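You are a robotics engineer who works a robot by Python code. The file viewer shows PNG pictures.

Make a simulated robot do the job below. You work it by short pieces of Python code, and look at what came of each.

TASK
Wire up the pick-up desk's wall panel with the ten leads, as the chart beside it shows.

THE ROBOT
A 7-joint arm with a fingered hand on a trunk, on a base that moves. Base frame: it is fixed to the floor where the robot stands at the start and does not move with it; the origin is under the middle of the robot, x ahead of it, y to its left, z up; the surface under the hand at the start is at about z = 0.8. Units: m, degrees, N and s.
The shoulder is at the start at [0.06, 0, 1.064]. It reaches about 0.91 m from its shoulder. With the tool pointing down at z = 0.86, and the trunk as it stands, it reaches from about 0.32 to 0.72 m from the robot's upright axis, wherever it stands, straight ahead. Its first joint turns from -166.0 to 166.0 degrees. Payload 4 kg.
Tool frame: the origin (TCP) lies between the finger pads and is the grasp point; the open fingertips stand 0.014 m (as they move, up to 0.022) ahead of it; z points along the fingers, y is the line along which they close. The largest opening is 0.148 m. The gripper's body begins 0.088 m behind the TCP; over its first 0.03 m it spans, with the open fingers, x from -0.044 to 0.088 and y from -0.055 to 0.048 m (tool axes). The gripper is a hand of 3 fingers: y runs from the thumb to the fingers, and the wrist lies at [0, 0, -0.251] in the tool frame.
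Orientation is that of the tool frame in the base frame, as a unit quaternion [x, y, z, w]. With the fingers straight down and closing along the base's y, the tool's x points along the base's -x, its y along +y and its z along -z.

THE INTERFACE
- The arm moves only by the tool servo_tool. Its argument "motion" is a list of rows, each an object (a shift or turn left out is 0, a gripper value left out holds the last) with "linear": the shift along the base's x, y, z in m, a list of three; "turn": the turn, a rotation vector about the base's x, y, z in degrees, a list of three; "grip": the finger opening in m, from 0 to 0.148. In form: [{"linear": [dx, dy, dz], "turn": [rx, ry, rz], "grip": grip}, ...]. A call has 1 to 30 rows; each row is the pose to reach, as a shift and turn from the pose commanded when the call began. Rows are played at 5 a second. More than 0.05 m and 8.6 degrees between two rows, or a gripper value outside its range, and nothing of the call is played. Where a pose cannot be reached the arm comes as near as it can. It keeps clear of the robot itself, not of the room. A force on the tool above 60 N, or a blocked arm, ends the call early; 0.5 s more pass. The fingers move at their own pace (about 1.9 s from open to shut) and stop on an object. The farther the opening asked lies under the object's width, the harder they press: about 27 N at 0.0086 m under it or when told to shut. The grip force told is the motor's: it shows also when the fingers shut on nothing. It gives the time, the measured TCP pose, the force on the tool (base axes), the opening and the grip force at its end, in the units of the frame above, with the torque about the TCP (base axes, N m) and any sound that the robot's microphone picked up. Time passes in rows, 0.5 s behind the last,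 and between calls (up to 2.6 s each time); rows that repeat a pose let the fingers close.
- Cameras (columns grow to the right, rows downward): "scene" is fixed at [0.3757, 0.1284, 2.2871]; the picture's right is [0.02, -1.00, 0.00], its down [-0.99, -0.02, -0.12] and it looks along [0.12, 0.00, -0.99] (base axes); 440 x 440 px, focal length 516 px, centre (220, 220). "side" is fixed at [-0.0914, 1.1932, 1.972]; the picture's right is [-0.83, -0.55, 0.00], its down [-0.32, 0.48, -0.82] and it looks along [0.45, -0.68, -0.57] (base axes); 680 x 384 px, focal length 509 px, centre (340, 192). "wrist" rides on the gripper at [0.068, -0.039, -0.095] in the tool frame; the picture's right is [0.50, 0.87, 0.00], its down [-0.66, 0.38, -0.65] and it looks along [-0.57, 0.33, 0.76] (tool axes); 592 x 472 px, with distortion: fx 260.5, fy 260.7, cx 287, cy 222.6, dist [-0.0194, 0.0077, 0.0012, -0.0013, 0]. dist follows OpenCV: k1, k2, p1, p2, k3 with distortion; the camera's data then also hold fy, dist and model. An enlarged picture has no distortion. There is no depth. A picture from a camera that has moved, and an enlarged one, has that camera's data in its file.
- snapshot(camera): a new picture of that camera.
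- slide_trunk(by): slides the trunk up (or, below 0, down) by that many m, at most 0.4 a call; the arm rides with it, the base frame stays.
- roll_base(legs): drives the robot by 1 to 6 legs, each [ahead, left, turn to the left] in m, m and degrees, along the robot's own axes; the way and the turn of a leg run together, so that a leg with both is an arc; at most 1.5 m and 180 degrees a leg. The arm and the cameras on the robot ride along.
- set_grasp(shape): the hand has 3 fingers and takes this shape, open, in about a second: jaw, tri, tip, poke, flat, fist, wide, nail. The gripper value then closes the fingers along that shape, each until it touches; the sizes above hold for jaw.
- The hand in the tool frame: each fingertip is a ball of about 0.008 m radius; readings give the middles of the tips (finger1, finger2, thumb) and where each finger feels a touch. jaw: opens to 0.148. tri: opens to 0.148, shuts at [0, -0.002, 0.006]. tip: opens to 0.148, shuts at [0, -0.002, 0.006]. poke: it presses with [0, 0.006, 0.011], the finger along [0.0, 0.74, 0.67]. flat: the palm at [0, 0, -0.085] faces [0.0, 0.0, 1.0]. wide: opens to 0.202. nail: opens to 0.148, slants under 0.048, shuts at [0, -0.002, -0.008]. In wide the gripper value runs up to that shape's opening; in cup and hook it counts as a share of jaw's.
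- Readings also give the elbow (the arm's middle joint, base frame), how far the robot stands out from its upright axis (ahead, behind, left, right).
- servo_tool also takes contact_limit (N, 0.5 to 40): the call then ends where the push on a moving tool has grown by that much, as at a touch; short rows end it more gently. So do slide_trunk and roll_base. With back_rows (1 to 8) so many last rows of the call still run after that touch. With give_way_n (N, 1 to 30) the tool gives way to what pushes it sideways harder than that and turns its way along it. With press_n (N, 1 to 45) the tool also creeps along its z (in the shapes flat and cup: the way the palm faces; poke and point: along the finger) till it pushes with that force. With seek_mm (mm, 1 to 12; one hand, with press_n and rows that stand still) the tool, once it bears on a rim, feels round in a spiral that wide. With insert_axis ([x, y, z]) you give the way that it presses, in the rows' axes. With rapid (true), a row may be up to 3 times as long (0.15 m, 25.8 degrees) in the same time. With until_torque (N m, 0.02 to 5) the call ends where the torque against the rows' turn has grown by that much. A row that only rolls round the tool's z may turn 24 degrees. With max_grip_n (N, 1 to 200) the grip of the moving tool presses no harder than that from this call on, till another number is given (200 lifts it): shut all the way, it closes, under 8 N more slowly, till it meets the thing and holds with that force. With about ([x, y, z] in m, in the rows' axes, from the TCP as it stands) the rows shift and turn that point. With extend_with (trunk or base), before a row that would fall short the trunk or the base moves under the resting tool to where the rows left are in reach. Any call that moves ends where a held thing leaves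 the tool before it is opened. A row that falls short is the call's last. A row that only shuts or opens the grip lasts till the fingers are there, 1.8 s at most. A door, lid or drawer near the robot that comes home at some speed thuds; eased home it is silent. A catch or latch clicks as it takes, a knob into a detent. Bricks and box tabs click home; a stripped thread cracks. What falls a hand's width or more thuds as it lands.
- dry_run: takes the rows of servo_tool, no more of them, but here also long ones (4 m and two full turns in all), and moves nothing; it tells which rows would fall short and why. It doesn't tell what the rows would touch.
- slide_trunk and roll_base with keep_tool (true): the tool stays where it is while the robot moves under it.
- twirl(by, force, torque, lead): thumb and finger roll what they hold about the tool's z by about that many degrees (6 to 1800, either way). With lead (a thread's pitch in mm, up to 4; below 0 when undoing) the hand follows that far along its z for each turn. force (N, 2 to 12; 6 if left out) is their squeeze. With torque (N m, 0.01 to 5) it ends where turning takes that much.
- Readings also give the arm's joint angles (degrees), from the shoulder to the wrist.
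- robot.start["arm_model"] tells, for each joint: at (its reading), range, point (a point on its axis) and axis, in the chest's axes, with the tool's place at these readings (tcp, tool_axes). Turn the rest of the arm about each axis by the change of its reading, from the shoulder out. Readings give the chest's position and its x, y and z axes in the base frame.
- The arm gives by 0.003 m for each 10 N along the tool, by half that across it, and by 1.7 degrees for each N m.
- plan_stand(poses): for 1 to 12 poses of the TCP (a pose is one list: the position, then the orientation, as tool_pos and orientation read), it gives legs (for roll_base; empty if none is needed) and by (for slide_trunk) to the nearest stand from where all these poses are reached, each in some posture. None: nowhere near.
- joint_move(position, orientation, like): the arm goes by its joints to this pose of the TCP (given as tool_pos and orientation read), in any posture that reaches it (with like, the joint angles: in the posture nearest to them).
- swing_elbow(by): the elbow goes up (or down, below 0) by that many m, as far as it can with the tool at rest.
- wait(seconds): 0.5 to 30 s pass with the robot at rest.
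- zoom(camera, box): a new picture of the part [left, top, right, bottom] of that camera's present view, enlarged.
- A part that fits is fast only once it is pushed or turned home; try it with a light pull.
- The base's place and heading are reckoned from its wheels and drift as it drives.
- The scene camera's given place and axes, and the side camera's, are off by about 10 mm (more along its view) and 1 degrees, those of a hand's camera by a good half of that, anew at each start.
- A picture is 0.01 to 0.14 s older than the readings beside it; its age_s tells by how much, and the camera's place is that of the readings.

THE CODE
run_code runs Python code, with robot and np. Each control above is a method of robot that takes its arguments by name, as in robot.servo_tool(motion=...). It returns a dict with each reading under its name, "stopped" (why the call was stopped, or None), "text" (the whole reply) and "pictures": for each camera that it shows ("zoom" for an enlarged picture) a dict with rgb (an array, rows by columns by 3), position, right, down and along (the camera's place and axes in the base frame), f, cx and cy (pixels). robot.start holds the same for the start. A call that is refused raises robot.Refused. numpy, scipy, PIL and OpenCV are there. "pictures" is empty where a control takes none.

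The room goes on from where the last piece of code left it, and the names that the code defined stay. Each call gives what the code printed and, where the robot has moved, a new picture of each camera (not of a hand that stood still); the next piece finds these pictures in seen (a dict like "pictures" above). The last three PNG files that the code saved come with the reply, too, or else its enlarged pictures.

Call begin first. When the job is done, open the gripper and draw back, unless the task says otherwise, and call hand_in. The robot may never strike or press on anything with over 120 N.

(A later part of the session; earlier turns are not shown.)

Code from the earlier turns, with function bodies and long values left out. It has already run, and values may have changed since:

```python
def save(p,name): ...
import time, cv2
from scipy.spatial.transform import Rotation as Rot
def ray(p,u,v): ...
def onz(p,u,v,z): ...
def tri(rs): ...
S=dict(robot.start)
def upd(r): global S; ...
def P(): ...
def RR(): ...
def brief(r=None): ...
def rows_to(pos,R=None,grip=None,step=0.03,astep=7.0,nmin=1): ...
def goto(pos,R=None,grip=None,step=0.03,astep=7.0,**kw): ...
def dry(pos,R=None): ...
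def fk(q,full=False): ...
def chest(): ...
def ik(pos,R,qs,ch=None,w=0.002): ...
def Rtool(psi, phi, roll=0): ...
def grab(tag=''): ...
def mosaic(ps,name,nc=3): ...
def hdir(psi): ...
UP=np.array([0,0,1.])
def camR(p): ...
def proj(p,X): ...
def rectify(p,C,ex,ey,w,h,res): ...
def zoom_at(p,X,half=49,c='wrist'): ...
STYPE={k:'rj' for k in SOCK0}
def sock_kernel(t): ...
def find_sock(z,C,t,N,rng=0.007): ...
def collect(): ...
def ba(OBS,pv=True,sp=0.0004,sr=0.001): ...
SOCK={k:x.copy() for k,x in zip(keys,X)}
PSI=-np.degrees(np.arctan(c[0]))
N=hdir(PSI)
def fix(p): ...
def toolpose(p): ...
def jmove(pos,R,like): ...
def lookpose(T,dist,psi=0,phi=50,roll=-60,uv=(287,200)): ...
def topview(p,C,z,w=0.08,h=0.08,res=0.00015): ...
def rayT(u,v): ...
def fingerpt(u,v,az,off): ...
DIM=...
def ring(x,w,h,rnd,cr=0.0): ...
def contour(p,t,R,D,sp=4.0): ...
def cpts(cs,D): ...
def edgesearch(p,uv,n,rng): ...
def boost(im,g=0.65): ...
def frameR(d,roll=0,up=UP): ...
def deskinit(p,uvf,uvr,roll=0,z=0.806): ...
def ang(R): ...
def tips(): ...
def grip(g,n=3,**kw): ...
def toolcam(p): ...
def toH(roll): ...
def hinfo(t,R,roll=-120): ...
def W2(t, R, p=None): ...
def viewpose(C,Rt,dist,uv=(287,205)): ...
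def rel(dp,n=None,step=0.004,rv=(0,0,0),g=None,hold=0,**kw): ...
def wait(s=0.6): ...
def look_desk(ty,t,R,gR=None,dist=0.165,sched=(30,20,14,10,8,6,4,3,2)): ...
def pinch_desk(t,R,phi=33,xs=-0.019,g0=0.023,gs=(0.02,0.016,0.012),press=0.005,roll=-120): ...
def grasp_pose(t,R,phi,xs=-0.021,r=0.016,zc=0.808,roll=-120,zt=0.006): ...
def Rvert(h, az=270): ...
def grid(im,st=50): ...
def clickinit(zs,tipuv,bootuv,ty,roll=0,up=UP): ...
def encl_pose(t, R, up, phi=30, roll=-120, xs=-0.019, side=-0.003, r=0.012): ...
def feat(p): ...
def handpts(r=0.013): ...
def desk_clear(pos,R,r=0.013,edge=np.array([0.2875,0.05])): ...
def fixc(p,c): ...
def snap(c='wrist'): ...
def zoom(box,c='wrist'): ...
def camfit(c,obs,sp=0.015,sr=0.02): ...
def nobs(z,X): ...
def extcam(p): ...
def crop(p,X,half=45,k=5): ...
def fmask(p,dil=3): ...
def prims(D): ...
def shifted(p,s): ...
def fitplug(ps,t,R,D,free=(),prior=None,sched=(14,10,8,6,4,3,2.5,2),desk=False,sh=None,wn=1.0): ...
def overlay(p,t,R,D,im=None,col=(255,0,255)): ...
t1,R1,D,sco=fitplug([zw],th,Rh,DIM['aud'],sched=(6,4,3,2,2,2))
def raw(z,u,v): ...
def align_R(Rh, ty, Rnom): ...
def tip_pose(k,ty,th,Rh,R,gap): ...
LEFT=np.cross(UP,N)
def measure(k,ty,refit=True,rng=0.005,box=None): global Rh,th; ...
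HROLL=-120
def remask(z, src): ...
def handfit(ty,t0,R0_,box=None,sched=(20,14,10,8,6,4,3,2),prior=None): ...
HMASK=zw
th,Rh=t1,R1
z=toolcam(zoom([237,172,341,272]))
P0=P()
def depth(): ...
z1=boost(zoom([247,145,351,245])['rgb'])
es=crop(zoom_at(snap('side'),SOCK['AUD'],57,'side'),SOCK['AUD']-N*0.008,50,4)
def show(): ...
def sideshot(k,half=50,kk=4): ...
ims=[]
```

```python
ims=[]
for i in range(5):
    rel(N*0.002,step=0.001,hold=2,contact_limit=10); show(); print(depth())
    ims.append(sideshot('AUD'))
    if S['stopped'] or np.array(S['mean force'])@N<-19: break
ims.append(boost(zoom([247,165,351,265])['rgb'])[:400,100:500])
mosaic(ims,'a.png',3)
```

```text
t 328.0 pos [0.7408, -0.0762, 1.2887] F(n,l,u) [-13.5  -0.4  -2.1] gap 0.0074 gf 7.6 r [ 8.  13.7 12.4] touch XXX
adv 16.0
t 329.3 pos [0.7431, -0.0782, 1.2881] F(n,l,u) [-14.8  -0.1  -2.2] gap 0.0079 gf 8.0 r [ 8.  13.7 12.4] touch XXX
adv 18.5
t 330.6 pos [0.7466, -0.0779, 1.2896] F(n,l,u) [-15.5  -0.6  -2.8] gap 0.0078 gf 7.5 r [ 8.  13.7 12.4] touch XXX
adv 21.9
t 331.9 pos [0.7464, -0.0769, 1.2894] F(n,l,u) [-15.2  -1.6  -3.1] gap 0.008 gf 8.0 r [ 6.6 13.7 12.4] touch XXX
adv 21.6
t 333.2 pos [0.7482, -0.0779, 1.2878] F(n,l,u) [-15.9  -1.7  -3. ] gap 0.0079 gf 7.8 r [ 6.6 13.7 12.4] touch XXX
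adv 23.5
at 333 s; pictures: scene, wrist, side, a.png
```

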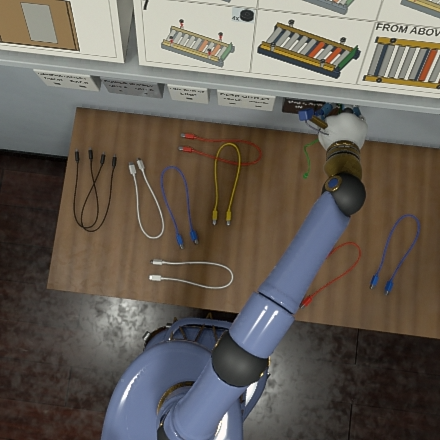

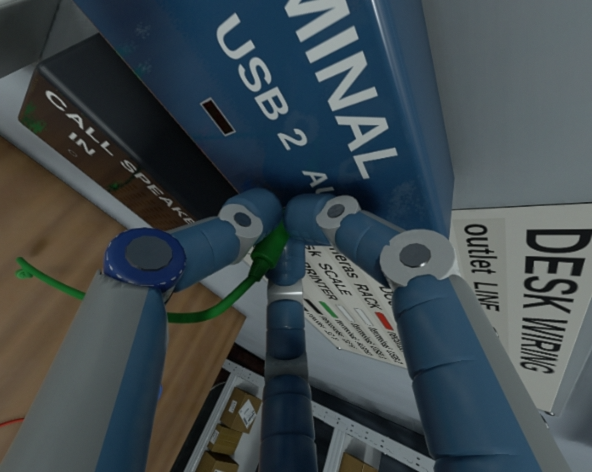

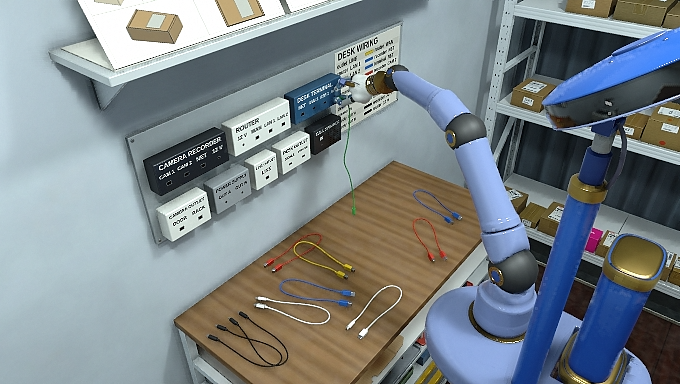

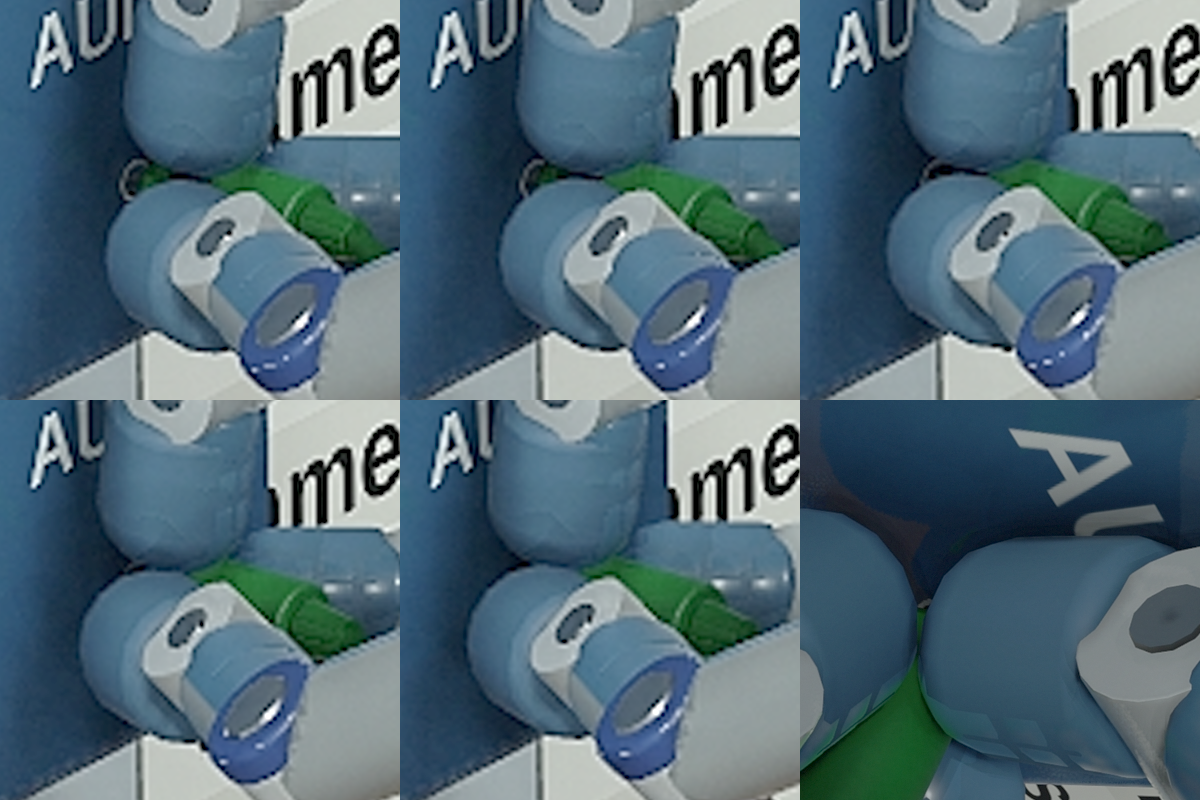

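```python
rel(-N*0.004,step=0.001,hold=2); show()
grip(0.024,4,max_grip_n=200); show()
rel(-N*0.004,step=0.002,g=0.034,hold=3)
def seatfit(k,ty,t0=None,R0_=None,side=True,sched=(25,18,12,8,6,4,3,2),out=0.004):
    wait(0.5); p=snap()
    if t0 is None: t0=SOCK[k]-N*out; R0_=frameR(N)
    z=zoom_at(p,SOCK[k]-N*0.014,62); z['mask']=fmask(z)*0
    ps=[z]
    if side: ps.append(crop(zoom_at(snap('side'),SOCK[k],57,'side'),SOCK[k]-N*0.012,55,4))
    return ps
ps=seatfit('AUD','aud'); mosaic([boost(p['rgb']) for p in ps],'a.png',2)
```

```text
t 334.9 pos [0.748, -0.0779, 1.2888] F(n,l,u) [-9.  -1.8 -2.5] gap 0.007 gf 7.7 r [ 6.7 14.8 10.8] touch XXX
t 338.3 pos [0.7442, -0.0773, 1.2881] F(n,l,u) [-2.4 -0.  -1. ] gap 0.025 gf 0.1 r [16.9 19.  20.1] touch X--
at 340 s; pictures: scene, wrist, side, a.png
```

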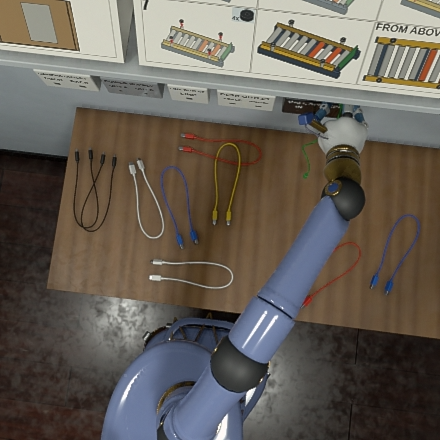

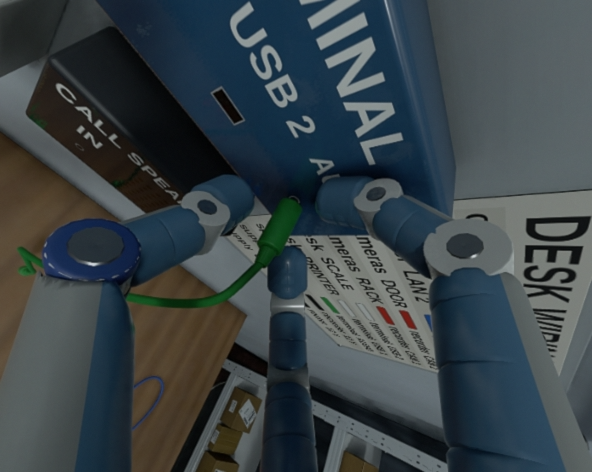

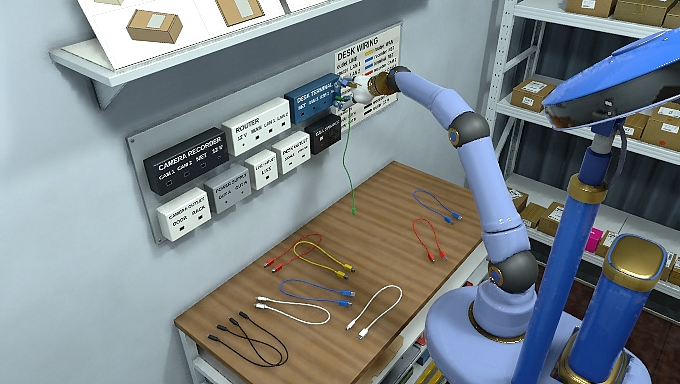

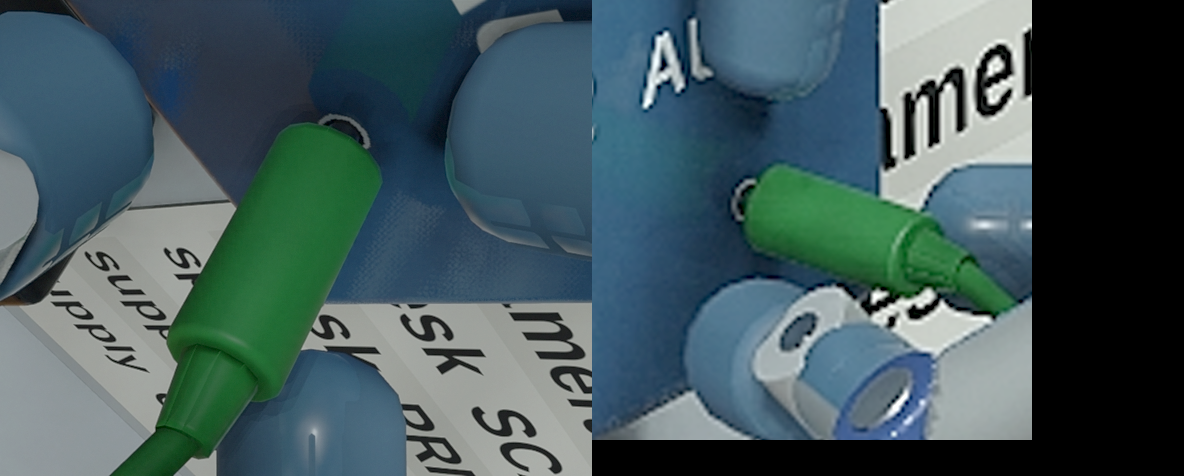

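```python
def seat_prior(k,ty):
    def pr(t,R):
        d=R[:,0]; X=t+d*((SOCK[k]-t)@N)/(d@N); e=X-SOCK[k]
        return np.array([e@LEFT,e[2]])/0.0002
    return pr
def seatfit(k,ty,out=0.004,views=('w','s'),sched=(25,18,12,8,6,4,3,2),mask=True):
    wait(0.5); ps=[]; sh=[]
    if 'w' in views:
        z=zoom_at(snap(),SOCK[k]-N*0.014,62); ps.append(z); sh.append(0.0007)
    if 's' in views:
        ps.append(crop(zoom_at(snap('side'),SOCK[k],57,'side'),SOCK[k]-N*0.012,55,4)); sh.append(0.0001)
    t,R,D,sco=fitplug(ps,SOCK[k]-N*out,frameR(N),DIM[ty],sched=sched,sh=sh,prior=seat_prior(k,ty),wn=0.0)
    print('%s: out %.1f mm, yaw,pitch,roll %s, score %.2f'%(k,(SOCK[k]-t)@N*1000,np.round(ang(R)-[PSI,0,0],1),sco))
    return t,R,[overlay(p,t,R,D) for p in ps]
ts,Rs,ims=seatfit('AUD','aud',0.007); mosaic(ims,'a.png',2)
```

```text
AUD: out 4.0 mm, yaw,pitch,roll [ 0.9  1.1 -1.8], score 0.62
at 341 s; pictures: scene, wrist, side, a.png
```

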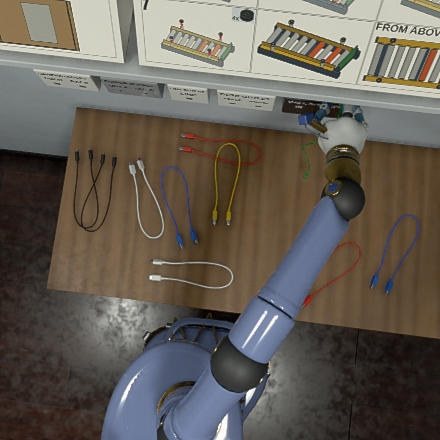

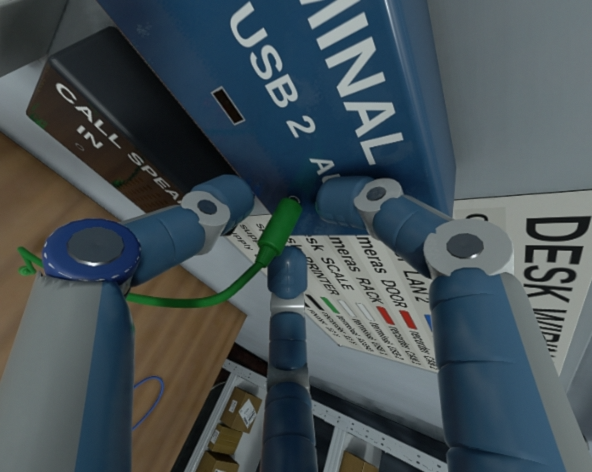

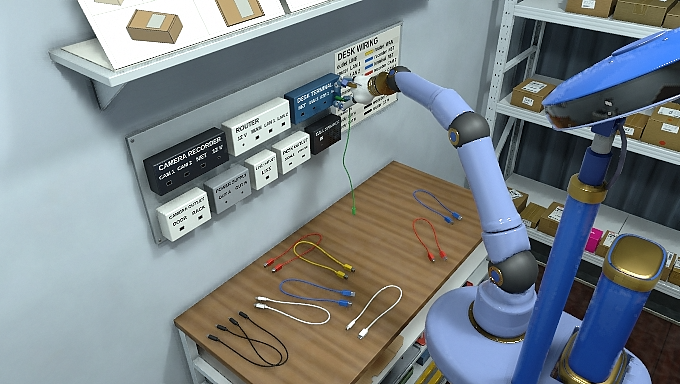

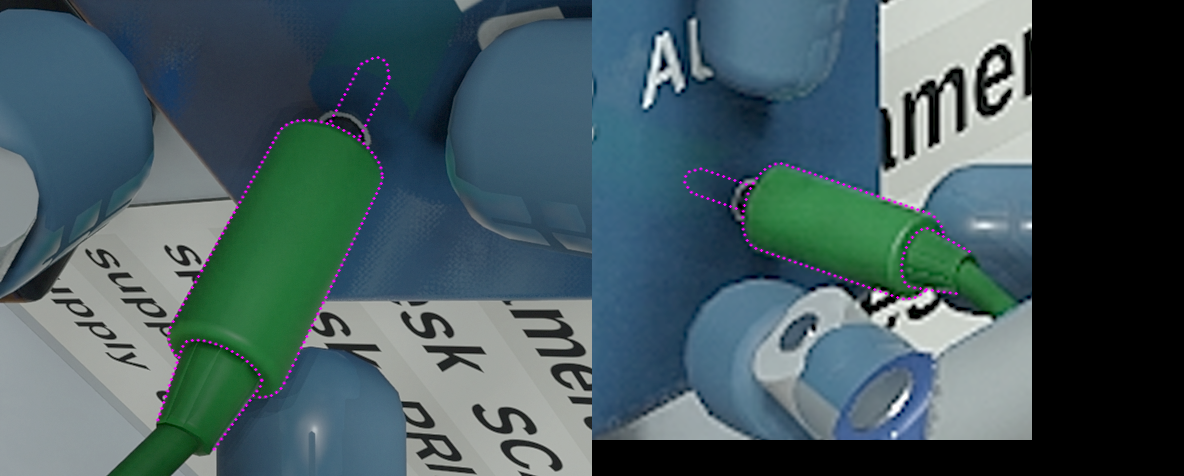

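```python
def axial_pose(t,d,xs,phi=8,roll=-120,up=UP):
    u=np.array(up,float); u=u-d*(u@d); u/=np.linalg.norm(u); ph=np.radians(phi)
    z=np.cos(ph)*d-np.sin(ph)*u; y=-(np.sin(ph)*d+np.cos(ph)*u); H=Rot.from_matrix(np.c_[np.cross(y,z),y,z])
    return t+d*xs-z*0.005,H*Rot.from_rotvec([0,0,np.radians(roll)])
def Fn(): return -np.array(S.get('mean force',S['contact_force']))@N
gp,gR=axial_pose(ts,N,-0.032)
goto(gp,gR,step=0.003,astep=4,contact_limit=4); wait(0.5); goto(gp,gR); show(); print(gp)
grip(0,6,max_grip_n=6); show(); P0=P(); ims=[sideshot('AUD',60,3)]
for i in range(6):
    rel(N*0.002,step=0.001,hold=2,contact_limit=12); show(); print(depth())
    ims.append(sideshot('AUD',60,3))
    if S['stopped'] or Fn()>22: break
mosaic(ims,'a.png',4)
```

```text
t 343.7 pos [0.7256, -0.0782, 1.2802] F(n,l,u) [0.5 0.5 0.3] gap 0.0345 gf 0.0 r [25.7 23.7 25.7] touch ---
[ 0.725  -0.0783  1.2802]
t 346.2 pos [0.724, -0.078, 1.2803] F(n,l,u) [-0.6  0.1  0.1] gap 0.0049 gf 4.0 r [11.   9.1 11. ] touch XXX
t 347.2 pos [0.7244, -0.0781, 1.2803] F(n,l,u) [-4.1  0.4 -0.3] gap 0.0051 gf 5.1 r [ 9.9  9.2 11. ] touch XXX
adv 0.4
t 348.2 pos [0.7248, -0.0784, 1.2815] F(n,l,u) [-7.7  0.3  0.2] gap 0.0053 gf 4.9 r [ 9.9  9.2 11. ] touch XXX
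adv 0.8
t 349.2 pos [0.725, -0.0787, 1.2812] F(n,l,u) [-11.   1.   0.] gap 0.0054 gf 5.5 r [ 9.9  9.2 11. ] touch XXX
adv 1.1
t 350.2 pos [0.7276, -0.0797, 1.2823] F(n,l,u) [-9.5  0.6  0.2] gap 0.0055 gf 5.0 r [ 9.9  9.2 11. ] touch XXX
adv 3.8
t 351.2 pos [0.7302, -0.0793, 1.2824] F(n,l,u) [-10.1   0.8  -0.2] gap 0.0055 gf 5.5 r [ 9.8  9.2 11. ] touch XXX
  ! heard: snap
adv 6.3
t 352.2 pos [0.7305, -0.0795, 1.2825] F(n,l,u) [-14.8   1.2   0.2] gap 0.0059 gf 4.9 r [ 9.8  9.2 11. ] touch XXX
adv 6.6
at 352 s; pictures: scene, wrist, side, a.png
```

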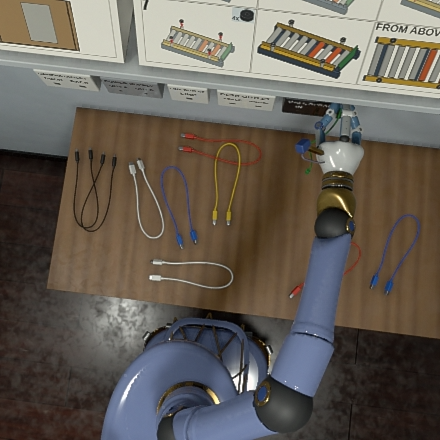

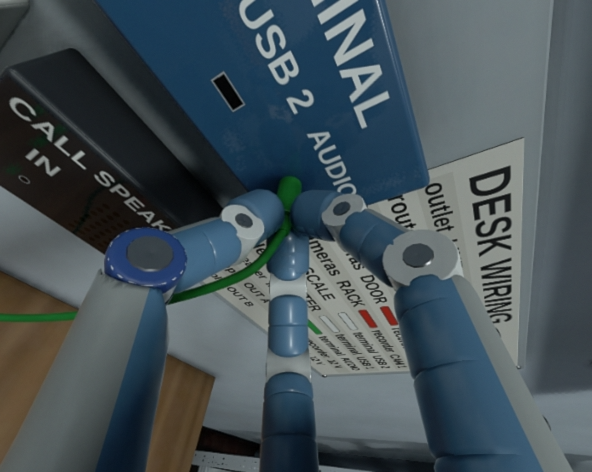

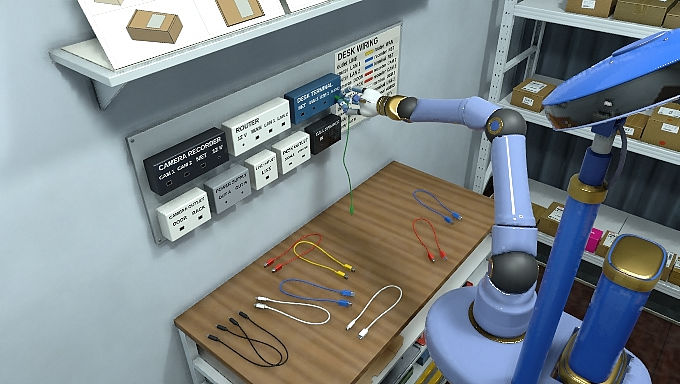

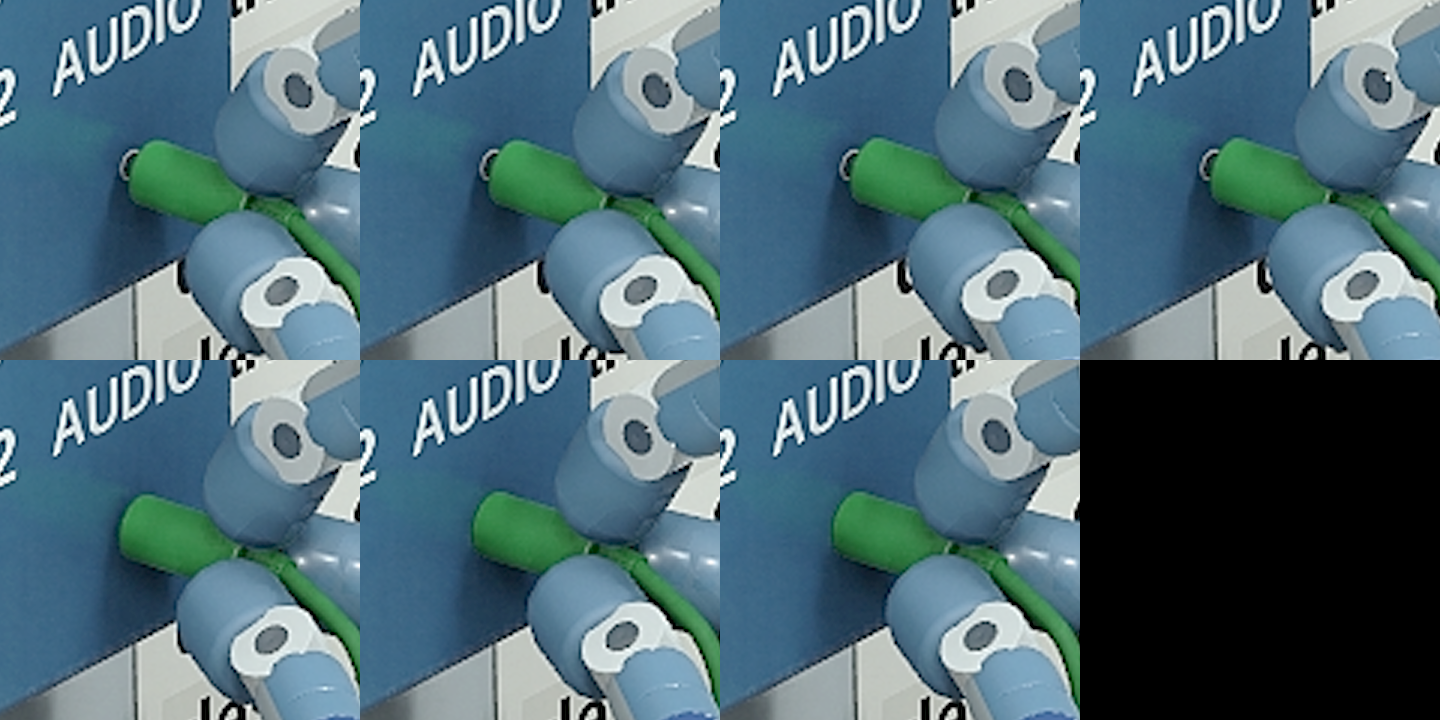

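```python
def release(back=0.004):
    rel(-N*back,step=0.001,hold=1); show()
    grip(0.034,4,max_grip_n=200)
    rel(-N*0.012,step=0.004)
release()
ts,Rs,ims=seatfit('AUD','aud',0.0005)
rel(-N*0.10+UP*0.04,step=0.012); wait(2)
ps=snap('side'); pc=snap('scene')
zs1=zoom([325,180,385,225],'side'); zs2=zoom([280,145,340,205],'scene')
mosaic(ims+[zs1,zs2],'a.png',2)
```

```text
t 353.3 pos [0.7301, -0.0788, 1.2819] F(n,l,u) [-5.5 -0.9  0.5] gap 0.0056 gf 5.2 r [ 9.8  9.2 11. ] touch XXX
AUD: out 0.4 mm, yaw,pitch,roll [-2.3 -1.3 -5.6], score 0.59
at 362 s; pictures: scene, wrist, side, a.png
```

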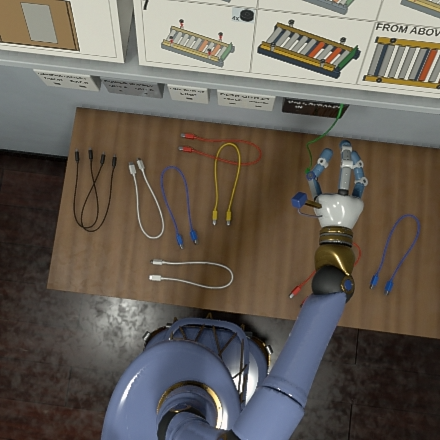

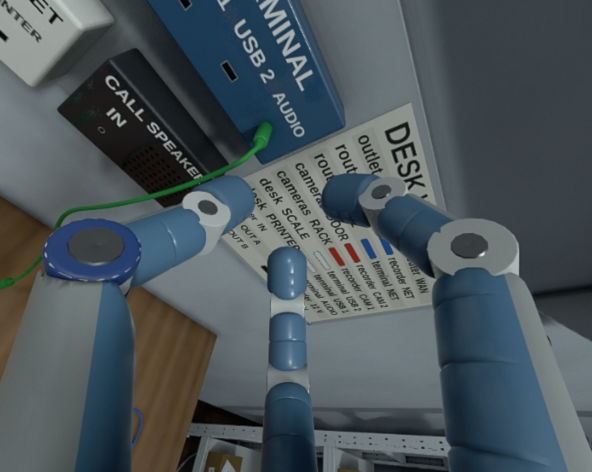

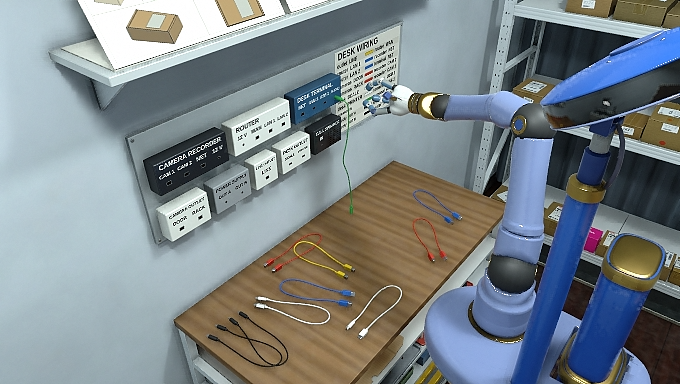

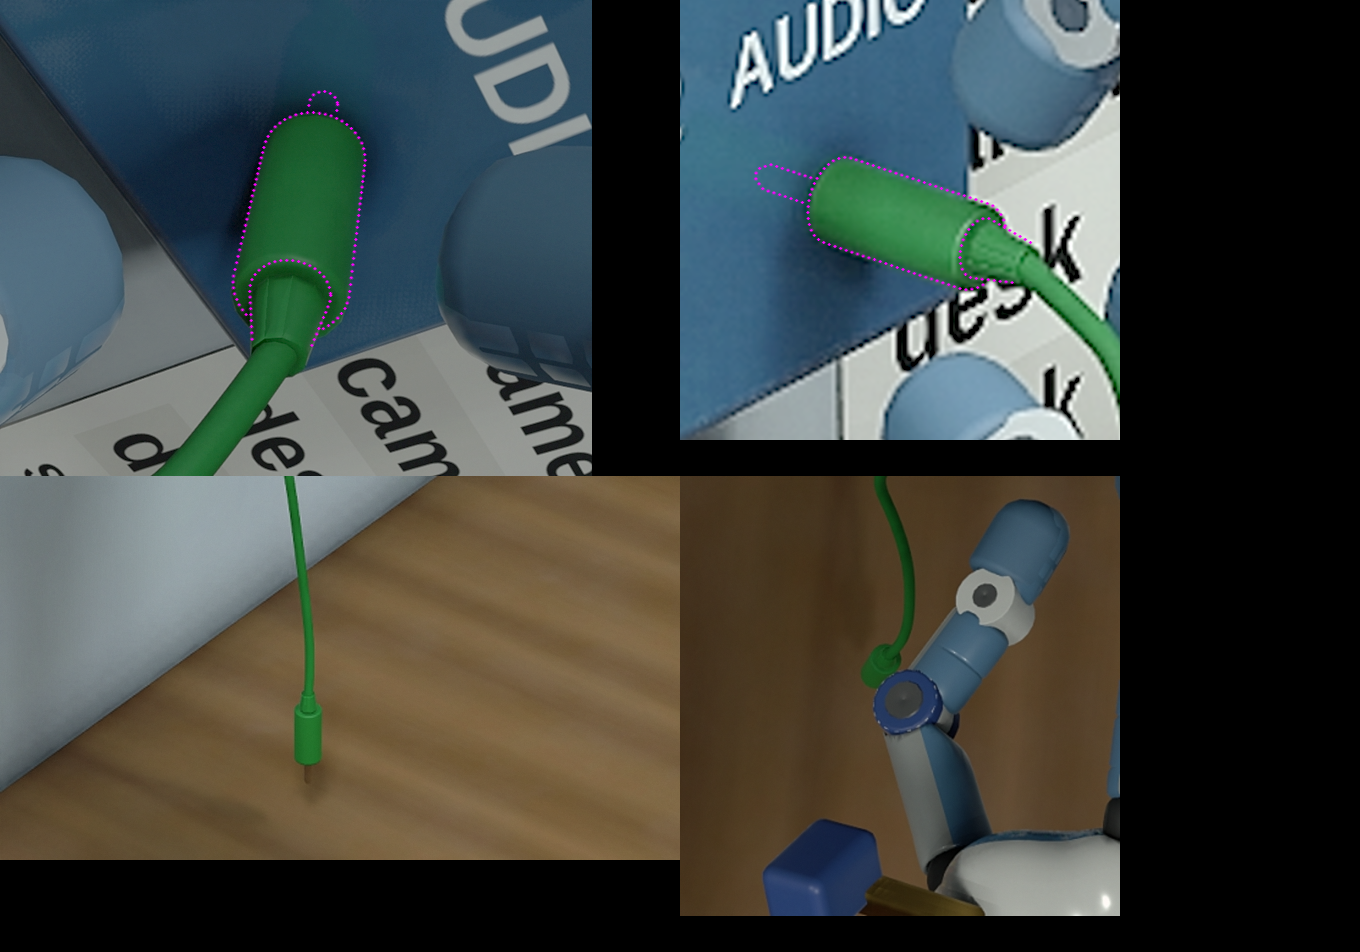

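```python
Cg,e=tri([ray(zs1,308,258),ray(zs2,200,189)]); print(Cg,e,'from face',(SOCK['AUD']-Cg)@N)
th0,Rh0=Cg-UP*0.013,frameR(-UP,0,-N)
gp,gR=encl_pose(th0,Rh0,-N,32,0,xs=-0.021,side=-0.003)
for off in (0.12,0.05,0):
    q,e,a=ik(gp-N*off,gR,[25,40,0,80,0,30,0]); print(q.round(0),e)
print(S['trunk travel left (down, up)'],gp)
```

```text
[ 0.6961 -0.073   0.854 ] [np.float64(0.0006337276657397721), np.float64(0.0006337276657398554)] from face 0.07021855384198053
[ 51.  51.  26. 101. -16.   5. -22.] 4.8715056268708716e-06
[ 42.  57.  23.  85.  -9.  13. -25.] 3.2500611027733294e-06
[ 36.  63.  20.  70.  -5.  20. -26.] 3.4113307259925445e-06
[-0.568, 0.022] [ 0.6914 -0.0725  0.8631]
at 362 s; pictures: none, as the robot has not moved
```

```python
rel(-N*0.05,step=0.02); upd(robot.slide_trunk(by=-0.09))
jmove(gp-N*0.14+UP*0.06,gR,[30,30,0,110,0,20,0]); brief()
grip(0.06,3)
goto(viewpose(Cg,gR,0.16),gR,step=0.015); wait(1.5); brief()
def hangfit(ty,t,R,sched=(30,20,14,10,8,6,4,3,2),side=True):
    C=t-R[:,0]*0.01
    z=zoom_at(snap(),C,62); z['mask']=fmask(z); ps=[z]
    if side:
        e=crop(zoom_at(snap('side'),C,57,'side'),C,55,4); e['mask']=fmask(e); ps.append(e)
    t,R,D,sco=fitplug(ps,t,R,DIM[ty],sched=sched,wn=0.5); print('hang fit',t,R[:,0].round(3),'wide dir heading %.1f'%np.degrees(np.arctan2(R[1,1],R[0,1])),round(sco,2),[np.round(p['SH']*1000,1) for p in ps])
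    return t,R,[overlay(p,t,R,D) for p in ps],ps
th0,Rh0,ims,_=hangfit('aud',th0,Rh0); mosaic(ims,'a.png',2)
```

```text
t 366.8 pos [0.5524, -0.0588, 0.9232] F [-0.4, 0.1, -0.6] T [0.01, 0.01, -0.01] gap 0.0353 gf 0.0 stop None J [56.1, 31.1, 30.5, 103.9, 3.7, 20.9, -35.6]
t 371.6 pos [0.665, -0.0512, 0.8884] F [0.3, -0.7, -0.5] T [0.04, 0.0, 0.0] gap 0.0601 gf 0.0 stop None J [37.1, 45.8, 19.5, 81.2, -0.9, 25.3, -25.3]
hang fit [ 0.6979 -0.0739  0.8414] [ 0.014 -0.014 -1.   ] wide dir heading -128.5 0.39 [array([0., 0.]), array([-0. , -0.4])]
at 372 s; pictures: scene, wrist, side, a.png
```

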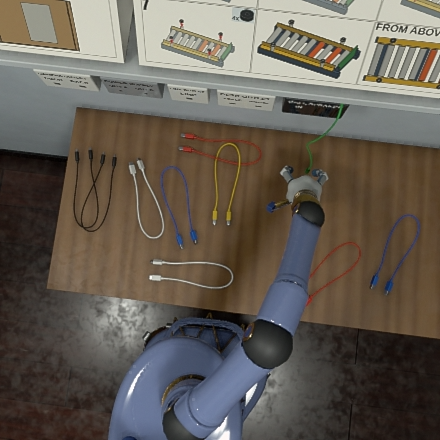

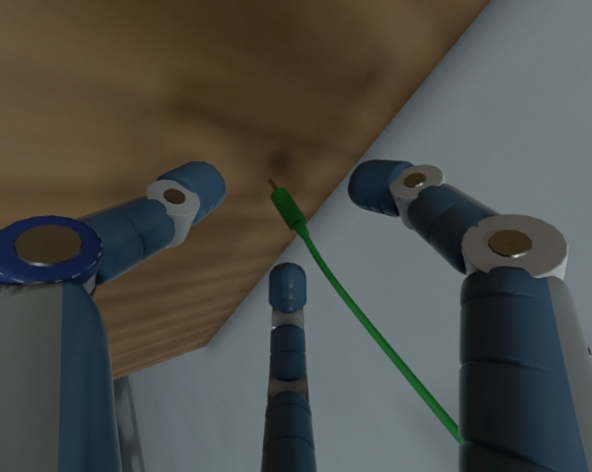

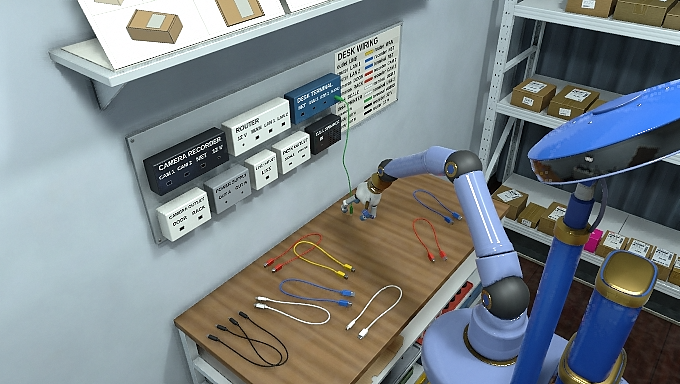

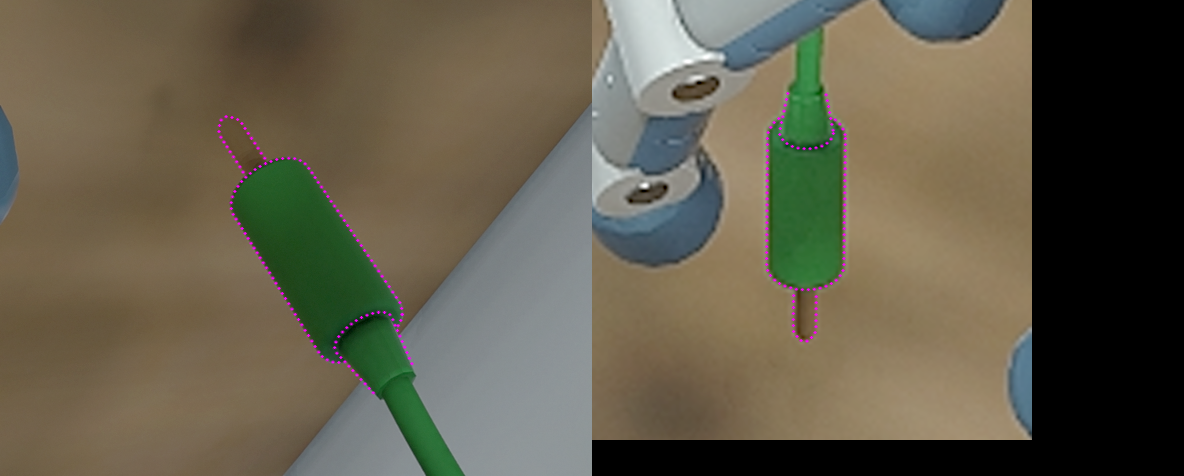

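```python
def grasp_hang(ty,t,R,u,roll=0,phi=30,xs=-0.021,side=-0.003,fmax=12,g=0.034):
    global th,Rh,HMASK,HROLL
    gp,gR=encl_pose(t,R,u,phi,roll,xs=xs,side=side); u=np.array(u,float)
    goto(gp+u*0.028,gR,step=0.008,grip=g,max_grip_n=200); wait(0.5); goto(gp,gR,step=0.004,contact_limit=4); wait(1.0); 
    if np.linalg.norm(P()-gp)>0.0015 and not S['stopped']: goto(gp,gR); wait(0.5)
    im0=boost(zoom([207,160,367,288])['rgb'])
    grip(0.02,2); grip(0,6,max_grip_n=fmax); wait(0.5); show()
    tp,Rt=toolpose(snap()); th,Rh=Rt.T@(t-tp),Rt.T@R; HMASK=None; HROLL=roll
    print('nominal',hinfo(th,Rh,roll))
    th,Rh,sco,im,z=handfit(ty,th,Rh,box=HBOX); print(hinfo(th,Rh,roll),round(sco,2))
    return [im0,im]
HBOX=[227,165,347,275]
ims=grasp_hang('aud',th0,Rh0,-N); mosaic(ims,'a.png',2)
```

```text
t 380.2 pos [0.6927, -0.0762, 0.8631] F(n,l,u) [-0.1 -0.1  0.4] gap 0.0106 gf 12.2 r [11.6 11.5 10.1] touch XXX
nominal front(fwd,left,up) [21.87 -2.09  6.74] yaw,tilt,roll [ 0.2 30.2 32.6]
front(fwd,left,up) [24.06  1.13  8.55] yaw,tilt,roll [ 5.9 40.3 19.8] 0.24
at 380 s; pictures: scene, wrist, side, a.png
```

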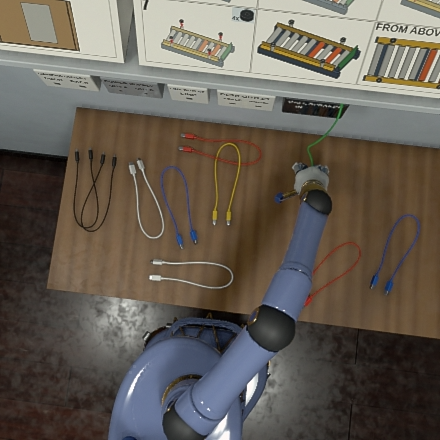

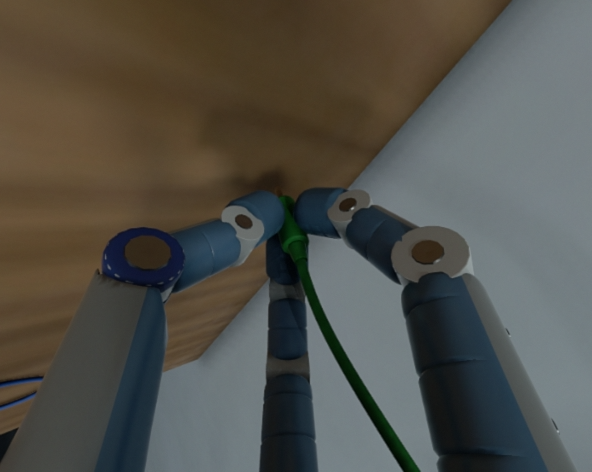

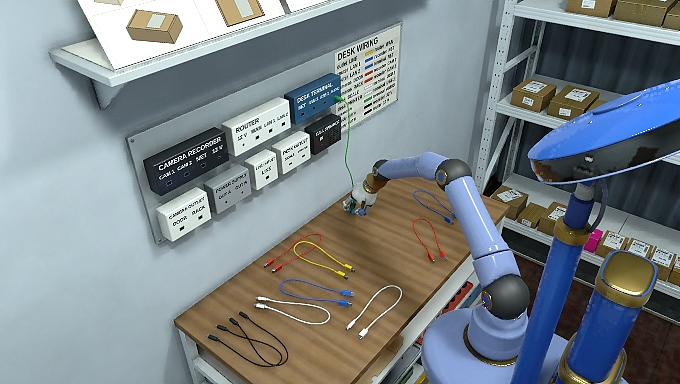

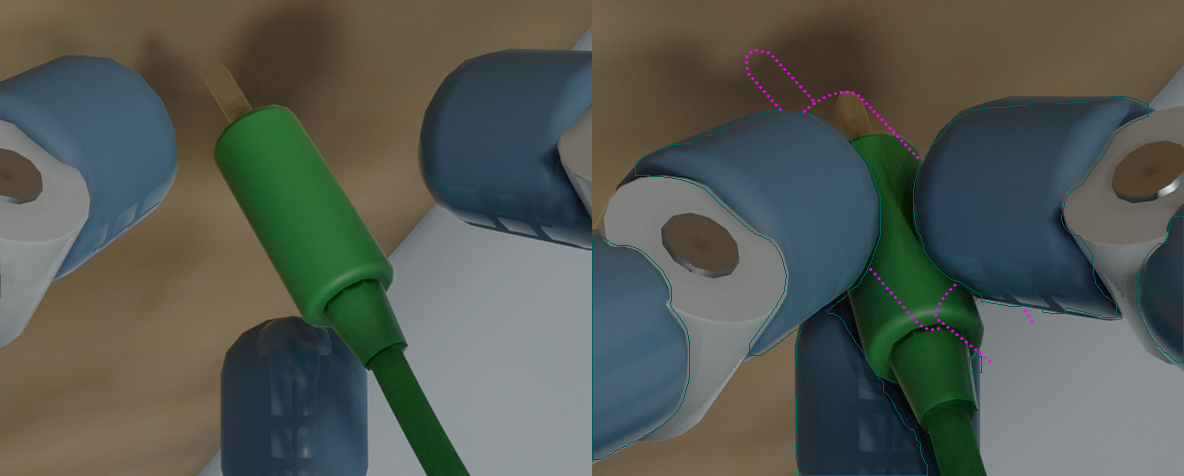

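```python
def cmask(p,col):
    im=cv2.GaussianBlur(np.asarray(p['rgb']).astype(np.uint8),(0,0),1.0); h=cv2.cvtColor(im,cv2.COLOR_RGB2HSV).astype(int); H,Sa,V=h[...,0],h[...,1],h[...,2]
    return {'green':(H>50)&(H<82)&(Sa>110),'yellow':(H>20)&(H<36)&(Sa>170),'red':((H<6)|(H>172))&(Sa>160),'blue':(H>=105)&(H<=118)&(Sa>165),
            'black':(Sa<70)&(V<48),'white':(Sa<45)&(V>55)}[col]
def silh(p,t,R,D,parts=(0,2)):
    m=np.zeros(p['rgb'].shape[:2],np.uint8); q=shifted(p,p.get('SH',(0,0)))
    for k,Q in enumerate(prims(D)):
        if k in parts: cv2.fillConvexPoly(m,cv2.convexHull(np.round(proj(q,Q@R.T+t)[:,:2]).astype(np.int32)),1)
    return m>0
def Hinit(tilt,yaw,roll_,xs,hroll,c=(0,0)):
    Lm=np.array([[0,0,1],[-1,0,0],[0,-1,0.]]); d=np.array([np.cos(np.radians(tilt))*np.cos(np.radians(yaw)),np.cos(np.radians(tilt))*np.sin(np.radians(yaw)),np.sin(np.radians(tilt))])
    R=frameR(d,roll_); t=np.array([0.005,c[0],c[1]])-d*xs; M=toH(hroll).T@Lm.T
    return M@t,M@R
def segfit(ps,t,R,D,col,iters=250):
    # coarse region fit: plug-coloured pixels inside, others outside, fingers ignored
    from scipy.optimize import minimize
    sm=[]
    for p in ps:
        k=0.25; c=cmask(p,col); w=np.where(c,1.0,-1.0)*np.where((p['mask']>0)&~c,0,1)
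        q=dict(p); q.pop('SH',None); q['rgb']=cv2.resize(np.asarray(p['rgb']).astype(np.uint8),None,fx=k,fy=k); q['f']=p['f']*k; q['cx']=(p['cx']+0.5)*k-0.5; q['cy']=(p['cy']+0.5)*k-0.5
        sm.append((q,cv2.resize(w.astype(np.float32),q['rgb'].shape[1::-1],interpolation=cv2.INTER_AREA)))
    pr=prims(D); cord=np.vstack([ring(-D['L']-0.008,0.004,0.004,1),ring(-D['L']-0.012,0.004,0.004,1)]); cen=np.array([-0.013,0,0])
    def un(x):
        Rn=R@Rot.from_rotvec(x[3:]*0.05).as_matrix(); return t+R@cen-Rn@cen+x[:3]*0.001,Rn
    def f(x):
        tn,Rn=un(x); s=0
        for q,w in sm:
            m=np.zeros(w.shape,np.uint8)
            for Q in (pr[0],pr[2],cord): cv2.fillConvexPoly(m,cv2.convexHull(np.round(proj(q,Q@Rn.T+tn)[:,:2]*16).astype(np.int32)),255,cv2.LINE_AA,4)
            s-=(m*w).sum()/255/max((w>0).sum(),1)
        return s+0.0006*(x[:3]@x[:3])+0.0002*(x[3:]@x[3:])
    r=minimize(f,np.zeros(6),method='Powell',options=dict(maxfev=iters*3,xtol=0.05,ftol=1e-3))
    return (*un(r.x),r.fun)
def handfit2(ty,col,t0=None,R0_=None,ext=(),rolls=(0,),tilts=(10,25),xs=-0.019,box=None):
    global th,Rh
    z=toolcam(zoom(box or HBOX)); z['mask']=fmask(z) if HMASK is None else remask(z,HMASK); ps=[z]
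    C=P()+RR().apply([0,0,0.012])
    for c in ext:
        e=crop(extcam(zoom_at(snap(c),C,57 if c=='side' else 37,c)),[0,0,0.012],60 if c=='side' else 75,4 if c=='side' else 3); e['mask']=fmask(e); ps.append(e)
    starts=[(t0,R0_)] if t0 is not None else [Hinit(ti,0,ro,xs,HROLL,(0,-0.002)) for ti in tilts for ro in rolls]
    res=[]
    for t,R in starts:
        t,R,f=segfit(ps,t,R,DIM[ty],col); t,R,D,sco=fitplug(ps,t,R,DIM[ty],sched=(10,8,6,4,3,2,2)); res.append((sco-f*0.5,t,R,[p['SH'].copy() for p in ps],sco,f))
        if len(starts)>1: print('   ',hinfo(t,R,HROLL),round(sco,2),round(f,2))
    _,th,Rh,SH,sco,f=max(res,key=lambda r:r[0])
    for p,s_ in zip(ps,SH): p['SH']=s_
    print('in hand',hinfo(th,Rh,HROLL),round(sco,2),round(f,2),[np.round(s_*1000,1) for s_ in SH[1:]])
    return [overlay(p,th,Rh,DIM[ty]) for p in ps],z
Rn=axial_pose(SOCK['SPK'],N,0,20,0,-UP)[1]
pp=SOCK['SPK']-N*0.13
goto(P()+UP*0.06-N*0.04,step=0.01)
goto(pp,Rn,step=0.012,astep=4); wait(2); brief()
t_=time.time(); ims,zw=handfit2('aud','green',ext=('side',)); print(time.time()-t_); mosaic(ims,'a.png',2)
```

```text
t 388.7 pos [0.646, 0.0049, 1.1342] F [0.6, -0.8, -0.1] T [0.01, 0.01, -0.03] gap 0.0099 gf 12.2 stop None J [80.6, 73.7, 79.6, 117.0, -35.8, -49.4, -45.2]
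    front(fwd,left,up) [20.97  0.6   1.39] yaw,tilt,roll [-0.5 10.2 -4.4] 0.56 -0.79
    front(fwd,left,up) [21.97 -0.6   2.63] yaw,tilt,roll [-22.   24.8   2.7] 0.37 -0.86
in hand front(fwd,left,up) [20.97  0.6   1.39] yaw,tilt,roll [-0.5 10.2 -4.4] 0.56 -0.79 [array([0.4, 0.1])]
3.984889507293701
at 389 s; pictures: scene, wrist, side, a.png
```

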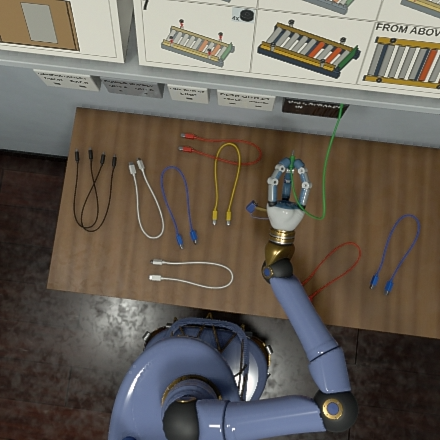

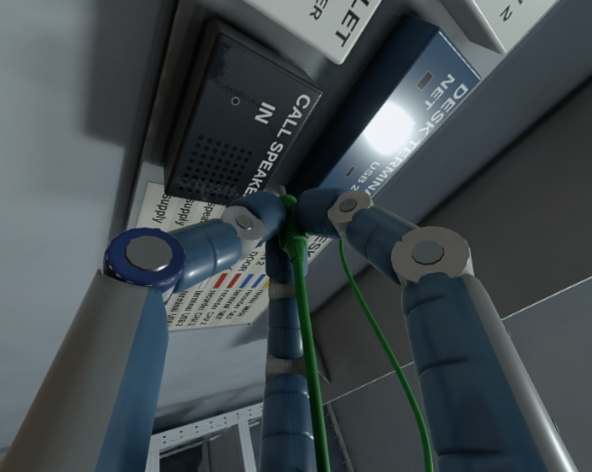

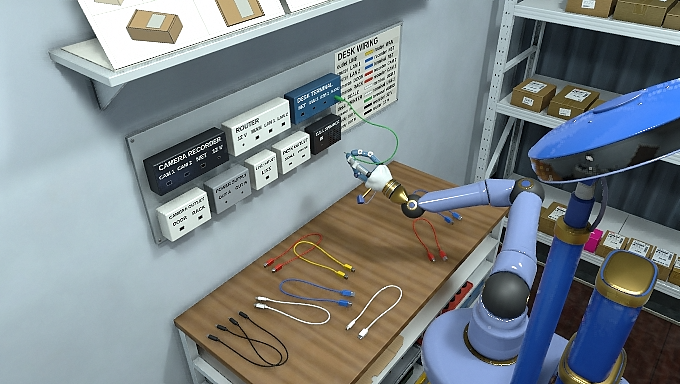

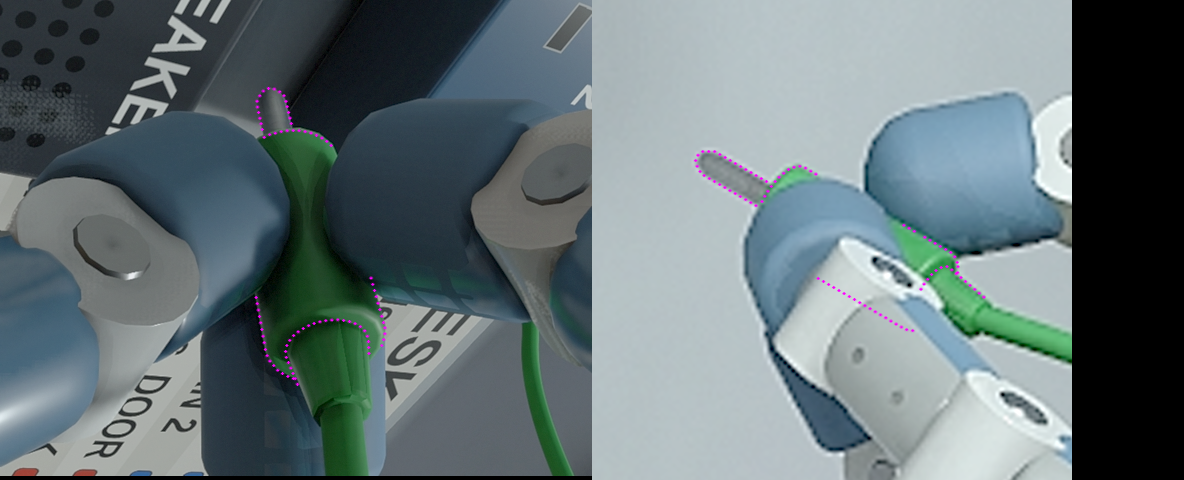

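```python
def measure(k,ty,refit=True,rng=0.005,ext=()):
    global th,Rh
    wait(0.5); p=snap(); tp,Rt=toolpose(p); ims=[]; sco=0
    if refit:
        z=toolcam(zoom(HBOX)); z['mask']=fmask(z) if HMASK is None else remask(z,HMASK); ps=[z]
        for c in ext:
            e=crop(extcam(zoom_at(snap(c),tp+Rt@th,57 if c=='side' else 37,c)),th,60 if c=='side' else 75,4 if c=='side' else 3); e['mask']=fmask(e); ps.append(e)
        t0,R0_=th.copy(),Rh.copy()
        pr=lambda t,R:np.r_[(t-t0)/0.0004,Rot.from_matrix(R0_.T@R).as_rotvec()/0.02]
        th,Rh,D,sco=fitplug(ps,th,Rh,DIM[ty],sched=(8,6,4,3,2,2),prior=pr); ims=[overlay(q,th,Rh,D) for q in ps]
    z=zoom_at(p,SOCK[k]); X,b,_=find_sock(z,SOCK[k],STYPE[k],N,rng)
    tip=tp+Rt@(th+Rh[:,0]*DIM[ty]['nl']); e=X-tip; a=ang(Rt@Rh)
    print('%s: sock shift %s score %.2f | err n,l,u %s | plug ypr %s | fit %.2f %s'%(k,np.round(np.array([(X-SOCK[k])@LEFT,(X-SOCK[k])[2]])*1000,1),b,np.round(np.array([e@N,e@LEFT,e[2]])*1000,2),np.round(a-[PSI,0,0],1),sco,hinfo(th,Rh,HROLL)))
    zi=boost(z['rgb']); u,v,_=proj(z,X)[0]; cv2.drawMarker(zi,(int(u),int(v)),(255,0,0),cv2.MARKER_CROSS,14,1)
    u,v,_=proj(z,tip+N*(e@N))[0]; cv2.drawMarker(zi,(int(u),int(v)),(255,255,0),cv2.MARKER_TILTED_CROSS,14,1)
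    return e,ims+[overlay(z,tp+Rt@th,Rt@Rh,DIM[ty],zi)]
def approach(k,ty,Rnom=None,ext=(),last=0.005):
    Ri=align_R(Rh,ty,Rnom or RR()); pp=tip_pose(k,ty,th,Rh,Ri,0.016)
    d=(pp-P())@N
    if d>0.03: goto(pp-N*min(d,0.06),Ri,step=0.012,astep=4); goto(pp-N*0.015,Ri,step=0.01)
    wait(0.5); goto(pp,Ri,step=0.005,astep=3,contact_limit=4)
    e,ims=measure(k,ty,ext=ext)
    Ri=align_R(Rh,ty,RR()); rv=np.degrees((Ri*RR().inv()).as_rotvec()); tipv=th+Rh[:,0]*DIM[ty]['nl']
    rel(e-N*last-(Ri.apply(tipv)-RR().apply(tipv)),rv=rv,step=0.003,contact_limit=3)
    return measure(k,ty,ext=ext)
HMASK=None
e,ims=approach('SPK','aud',Rn,ext=('side',)); mosaic(ims,'a.png',3)
```

```text
SPK: sock shift [-0.   0.5] score 1.17 | err n,l,u [13.89  0.82 -0.99] | plug ypr [  0.2   0.5 175.5] | fit 0.53 front(fwd,left,up) [20.86  0.44  1.32] yaw,tilt,roll [-0.7  9.5 -4.4]
SPK: sock shift [-1.  1.] score 1.26 | err n,l,u [ 6.38 -0.26  0.68] | plug ypr [ -0.2  -0.  175.6] | fit 0.49 front(fwd,left,up) [20.92  0.45  1.3 ] yaw,tilt,roll [-0.8  9.5 -4.3]
at 395 s; pictures: scene, wrist, side, a.png
```

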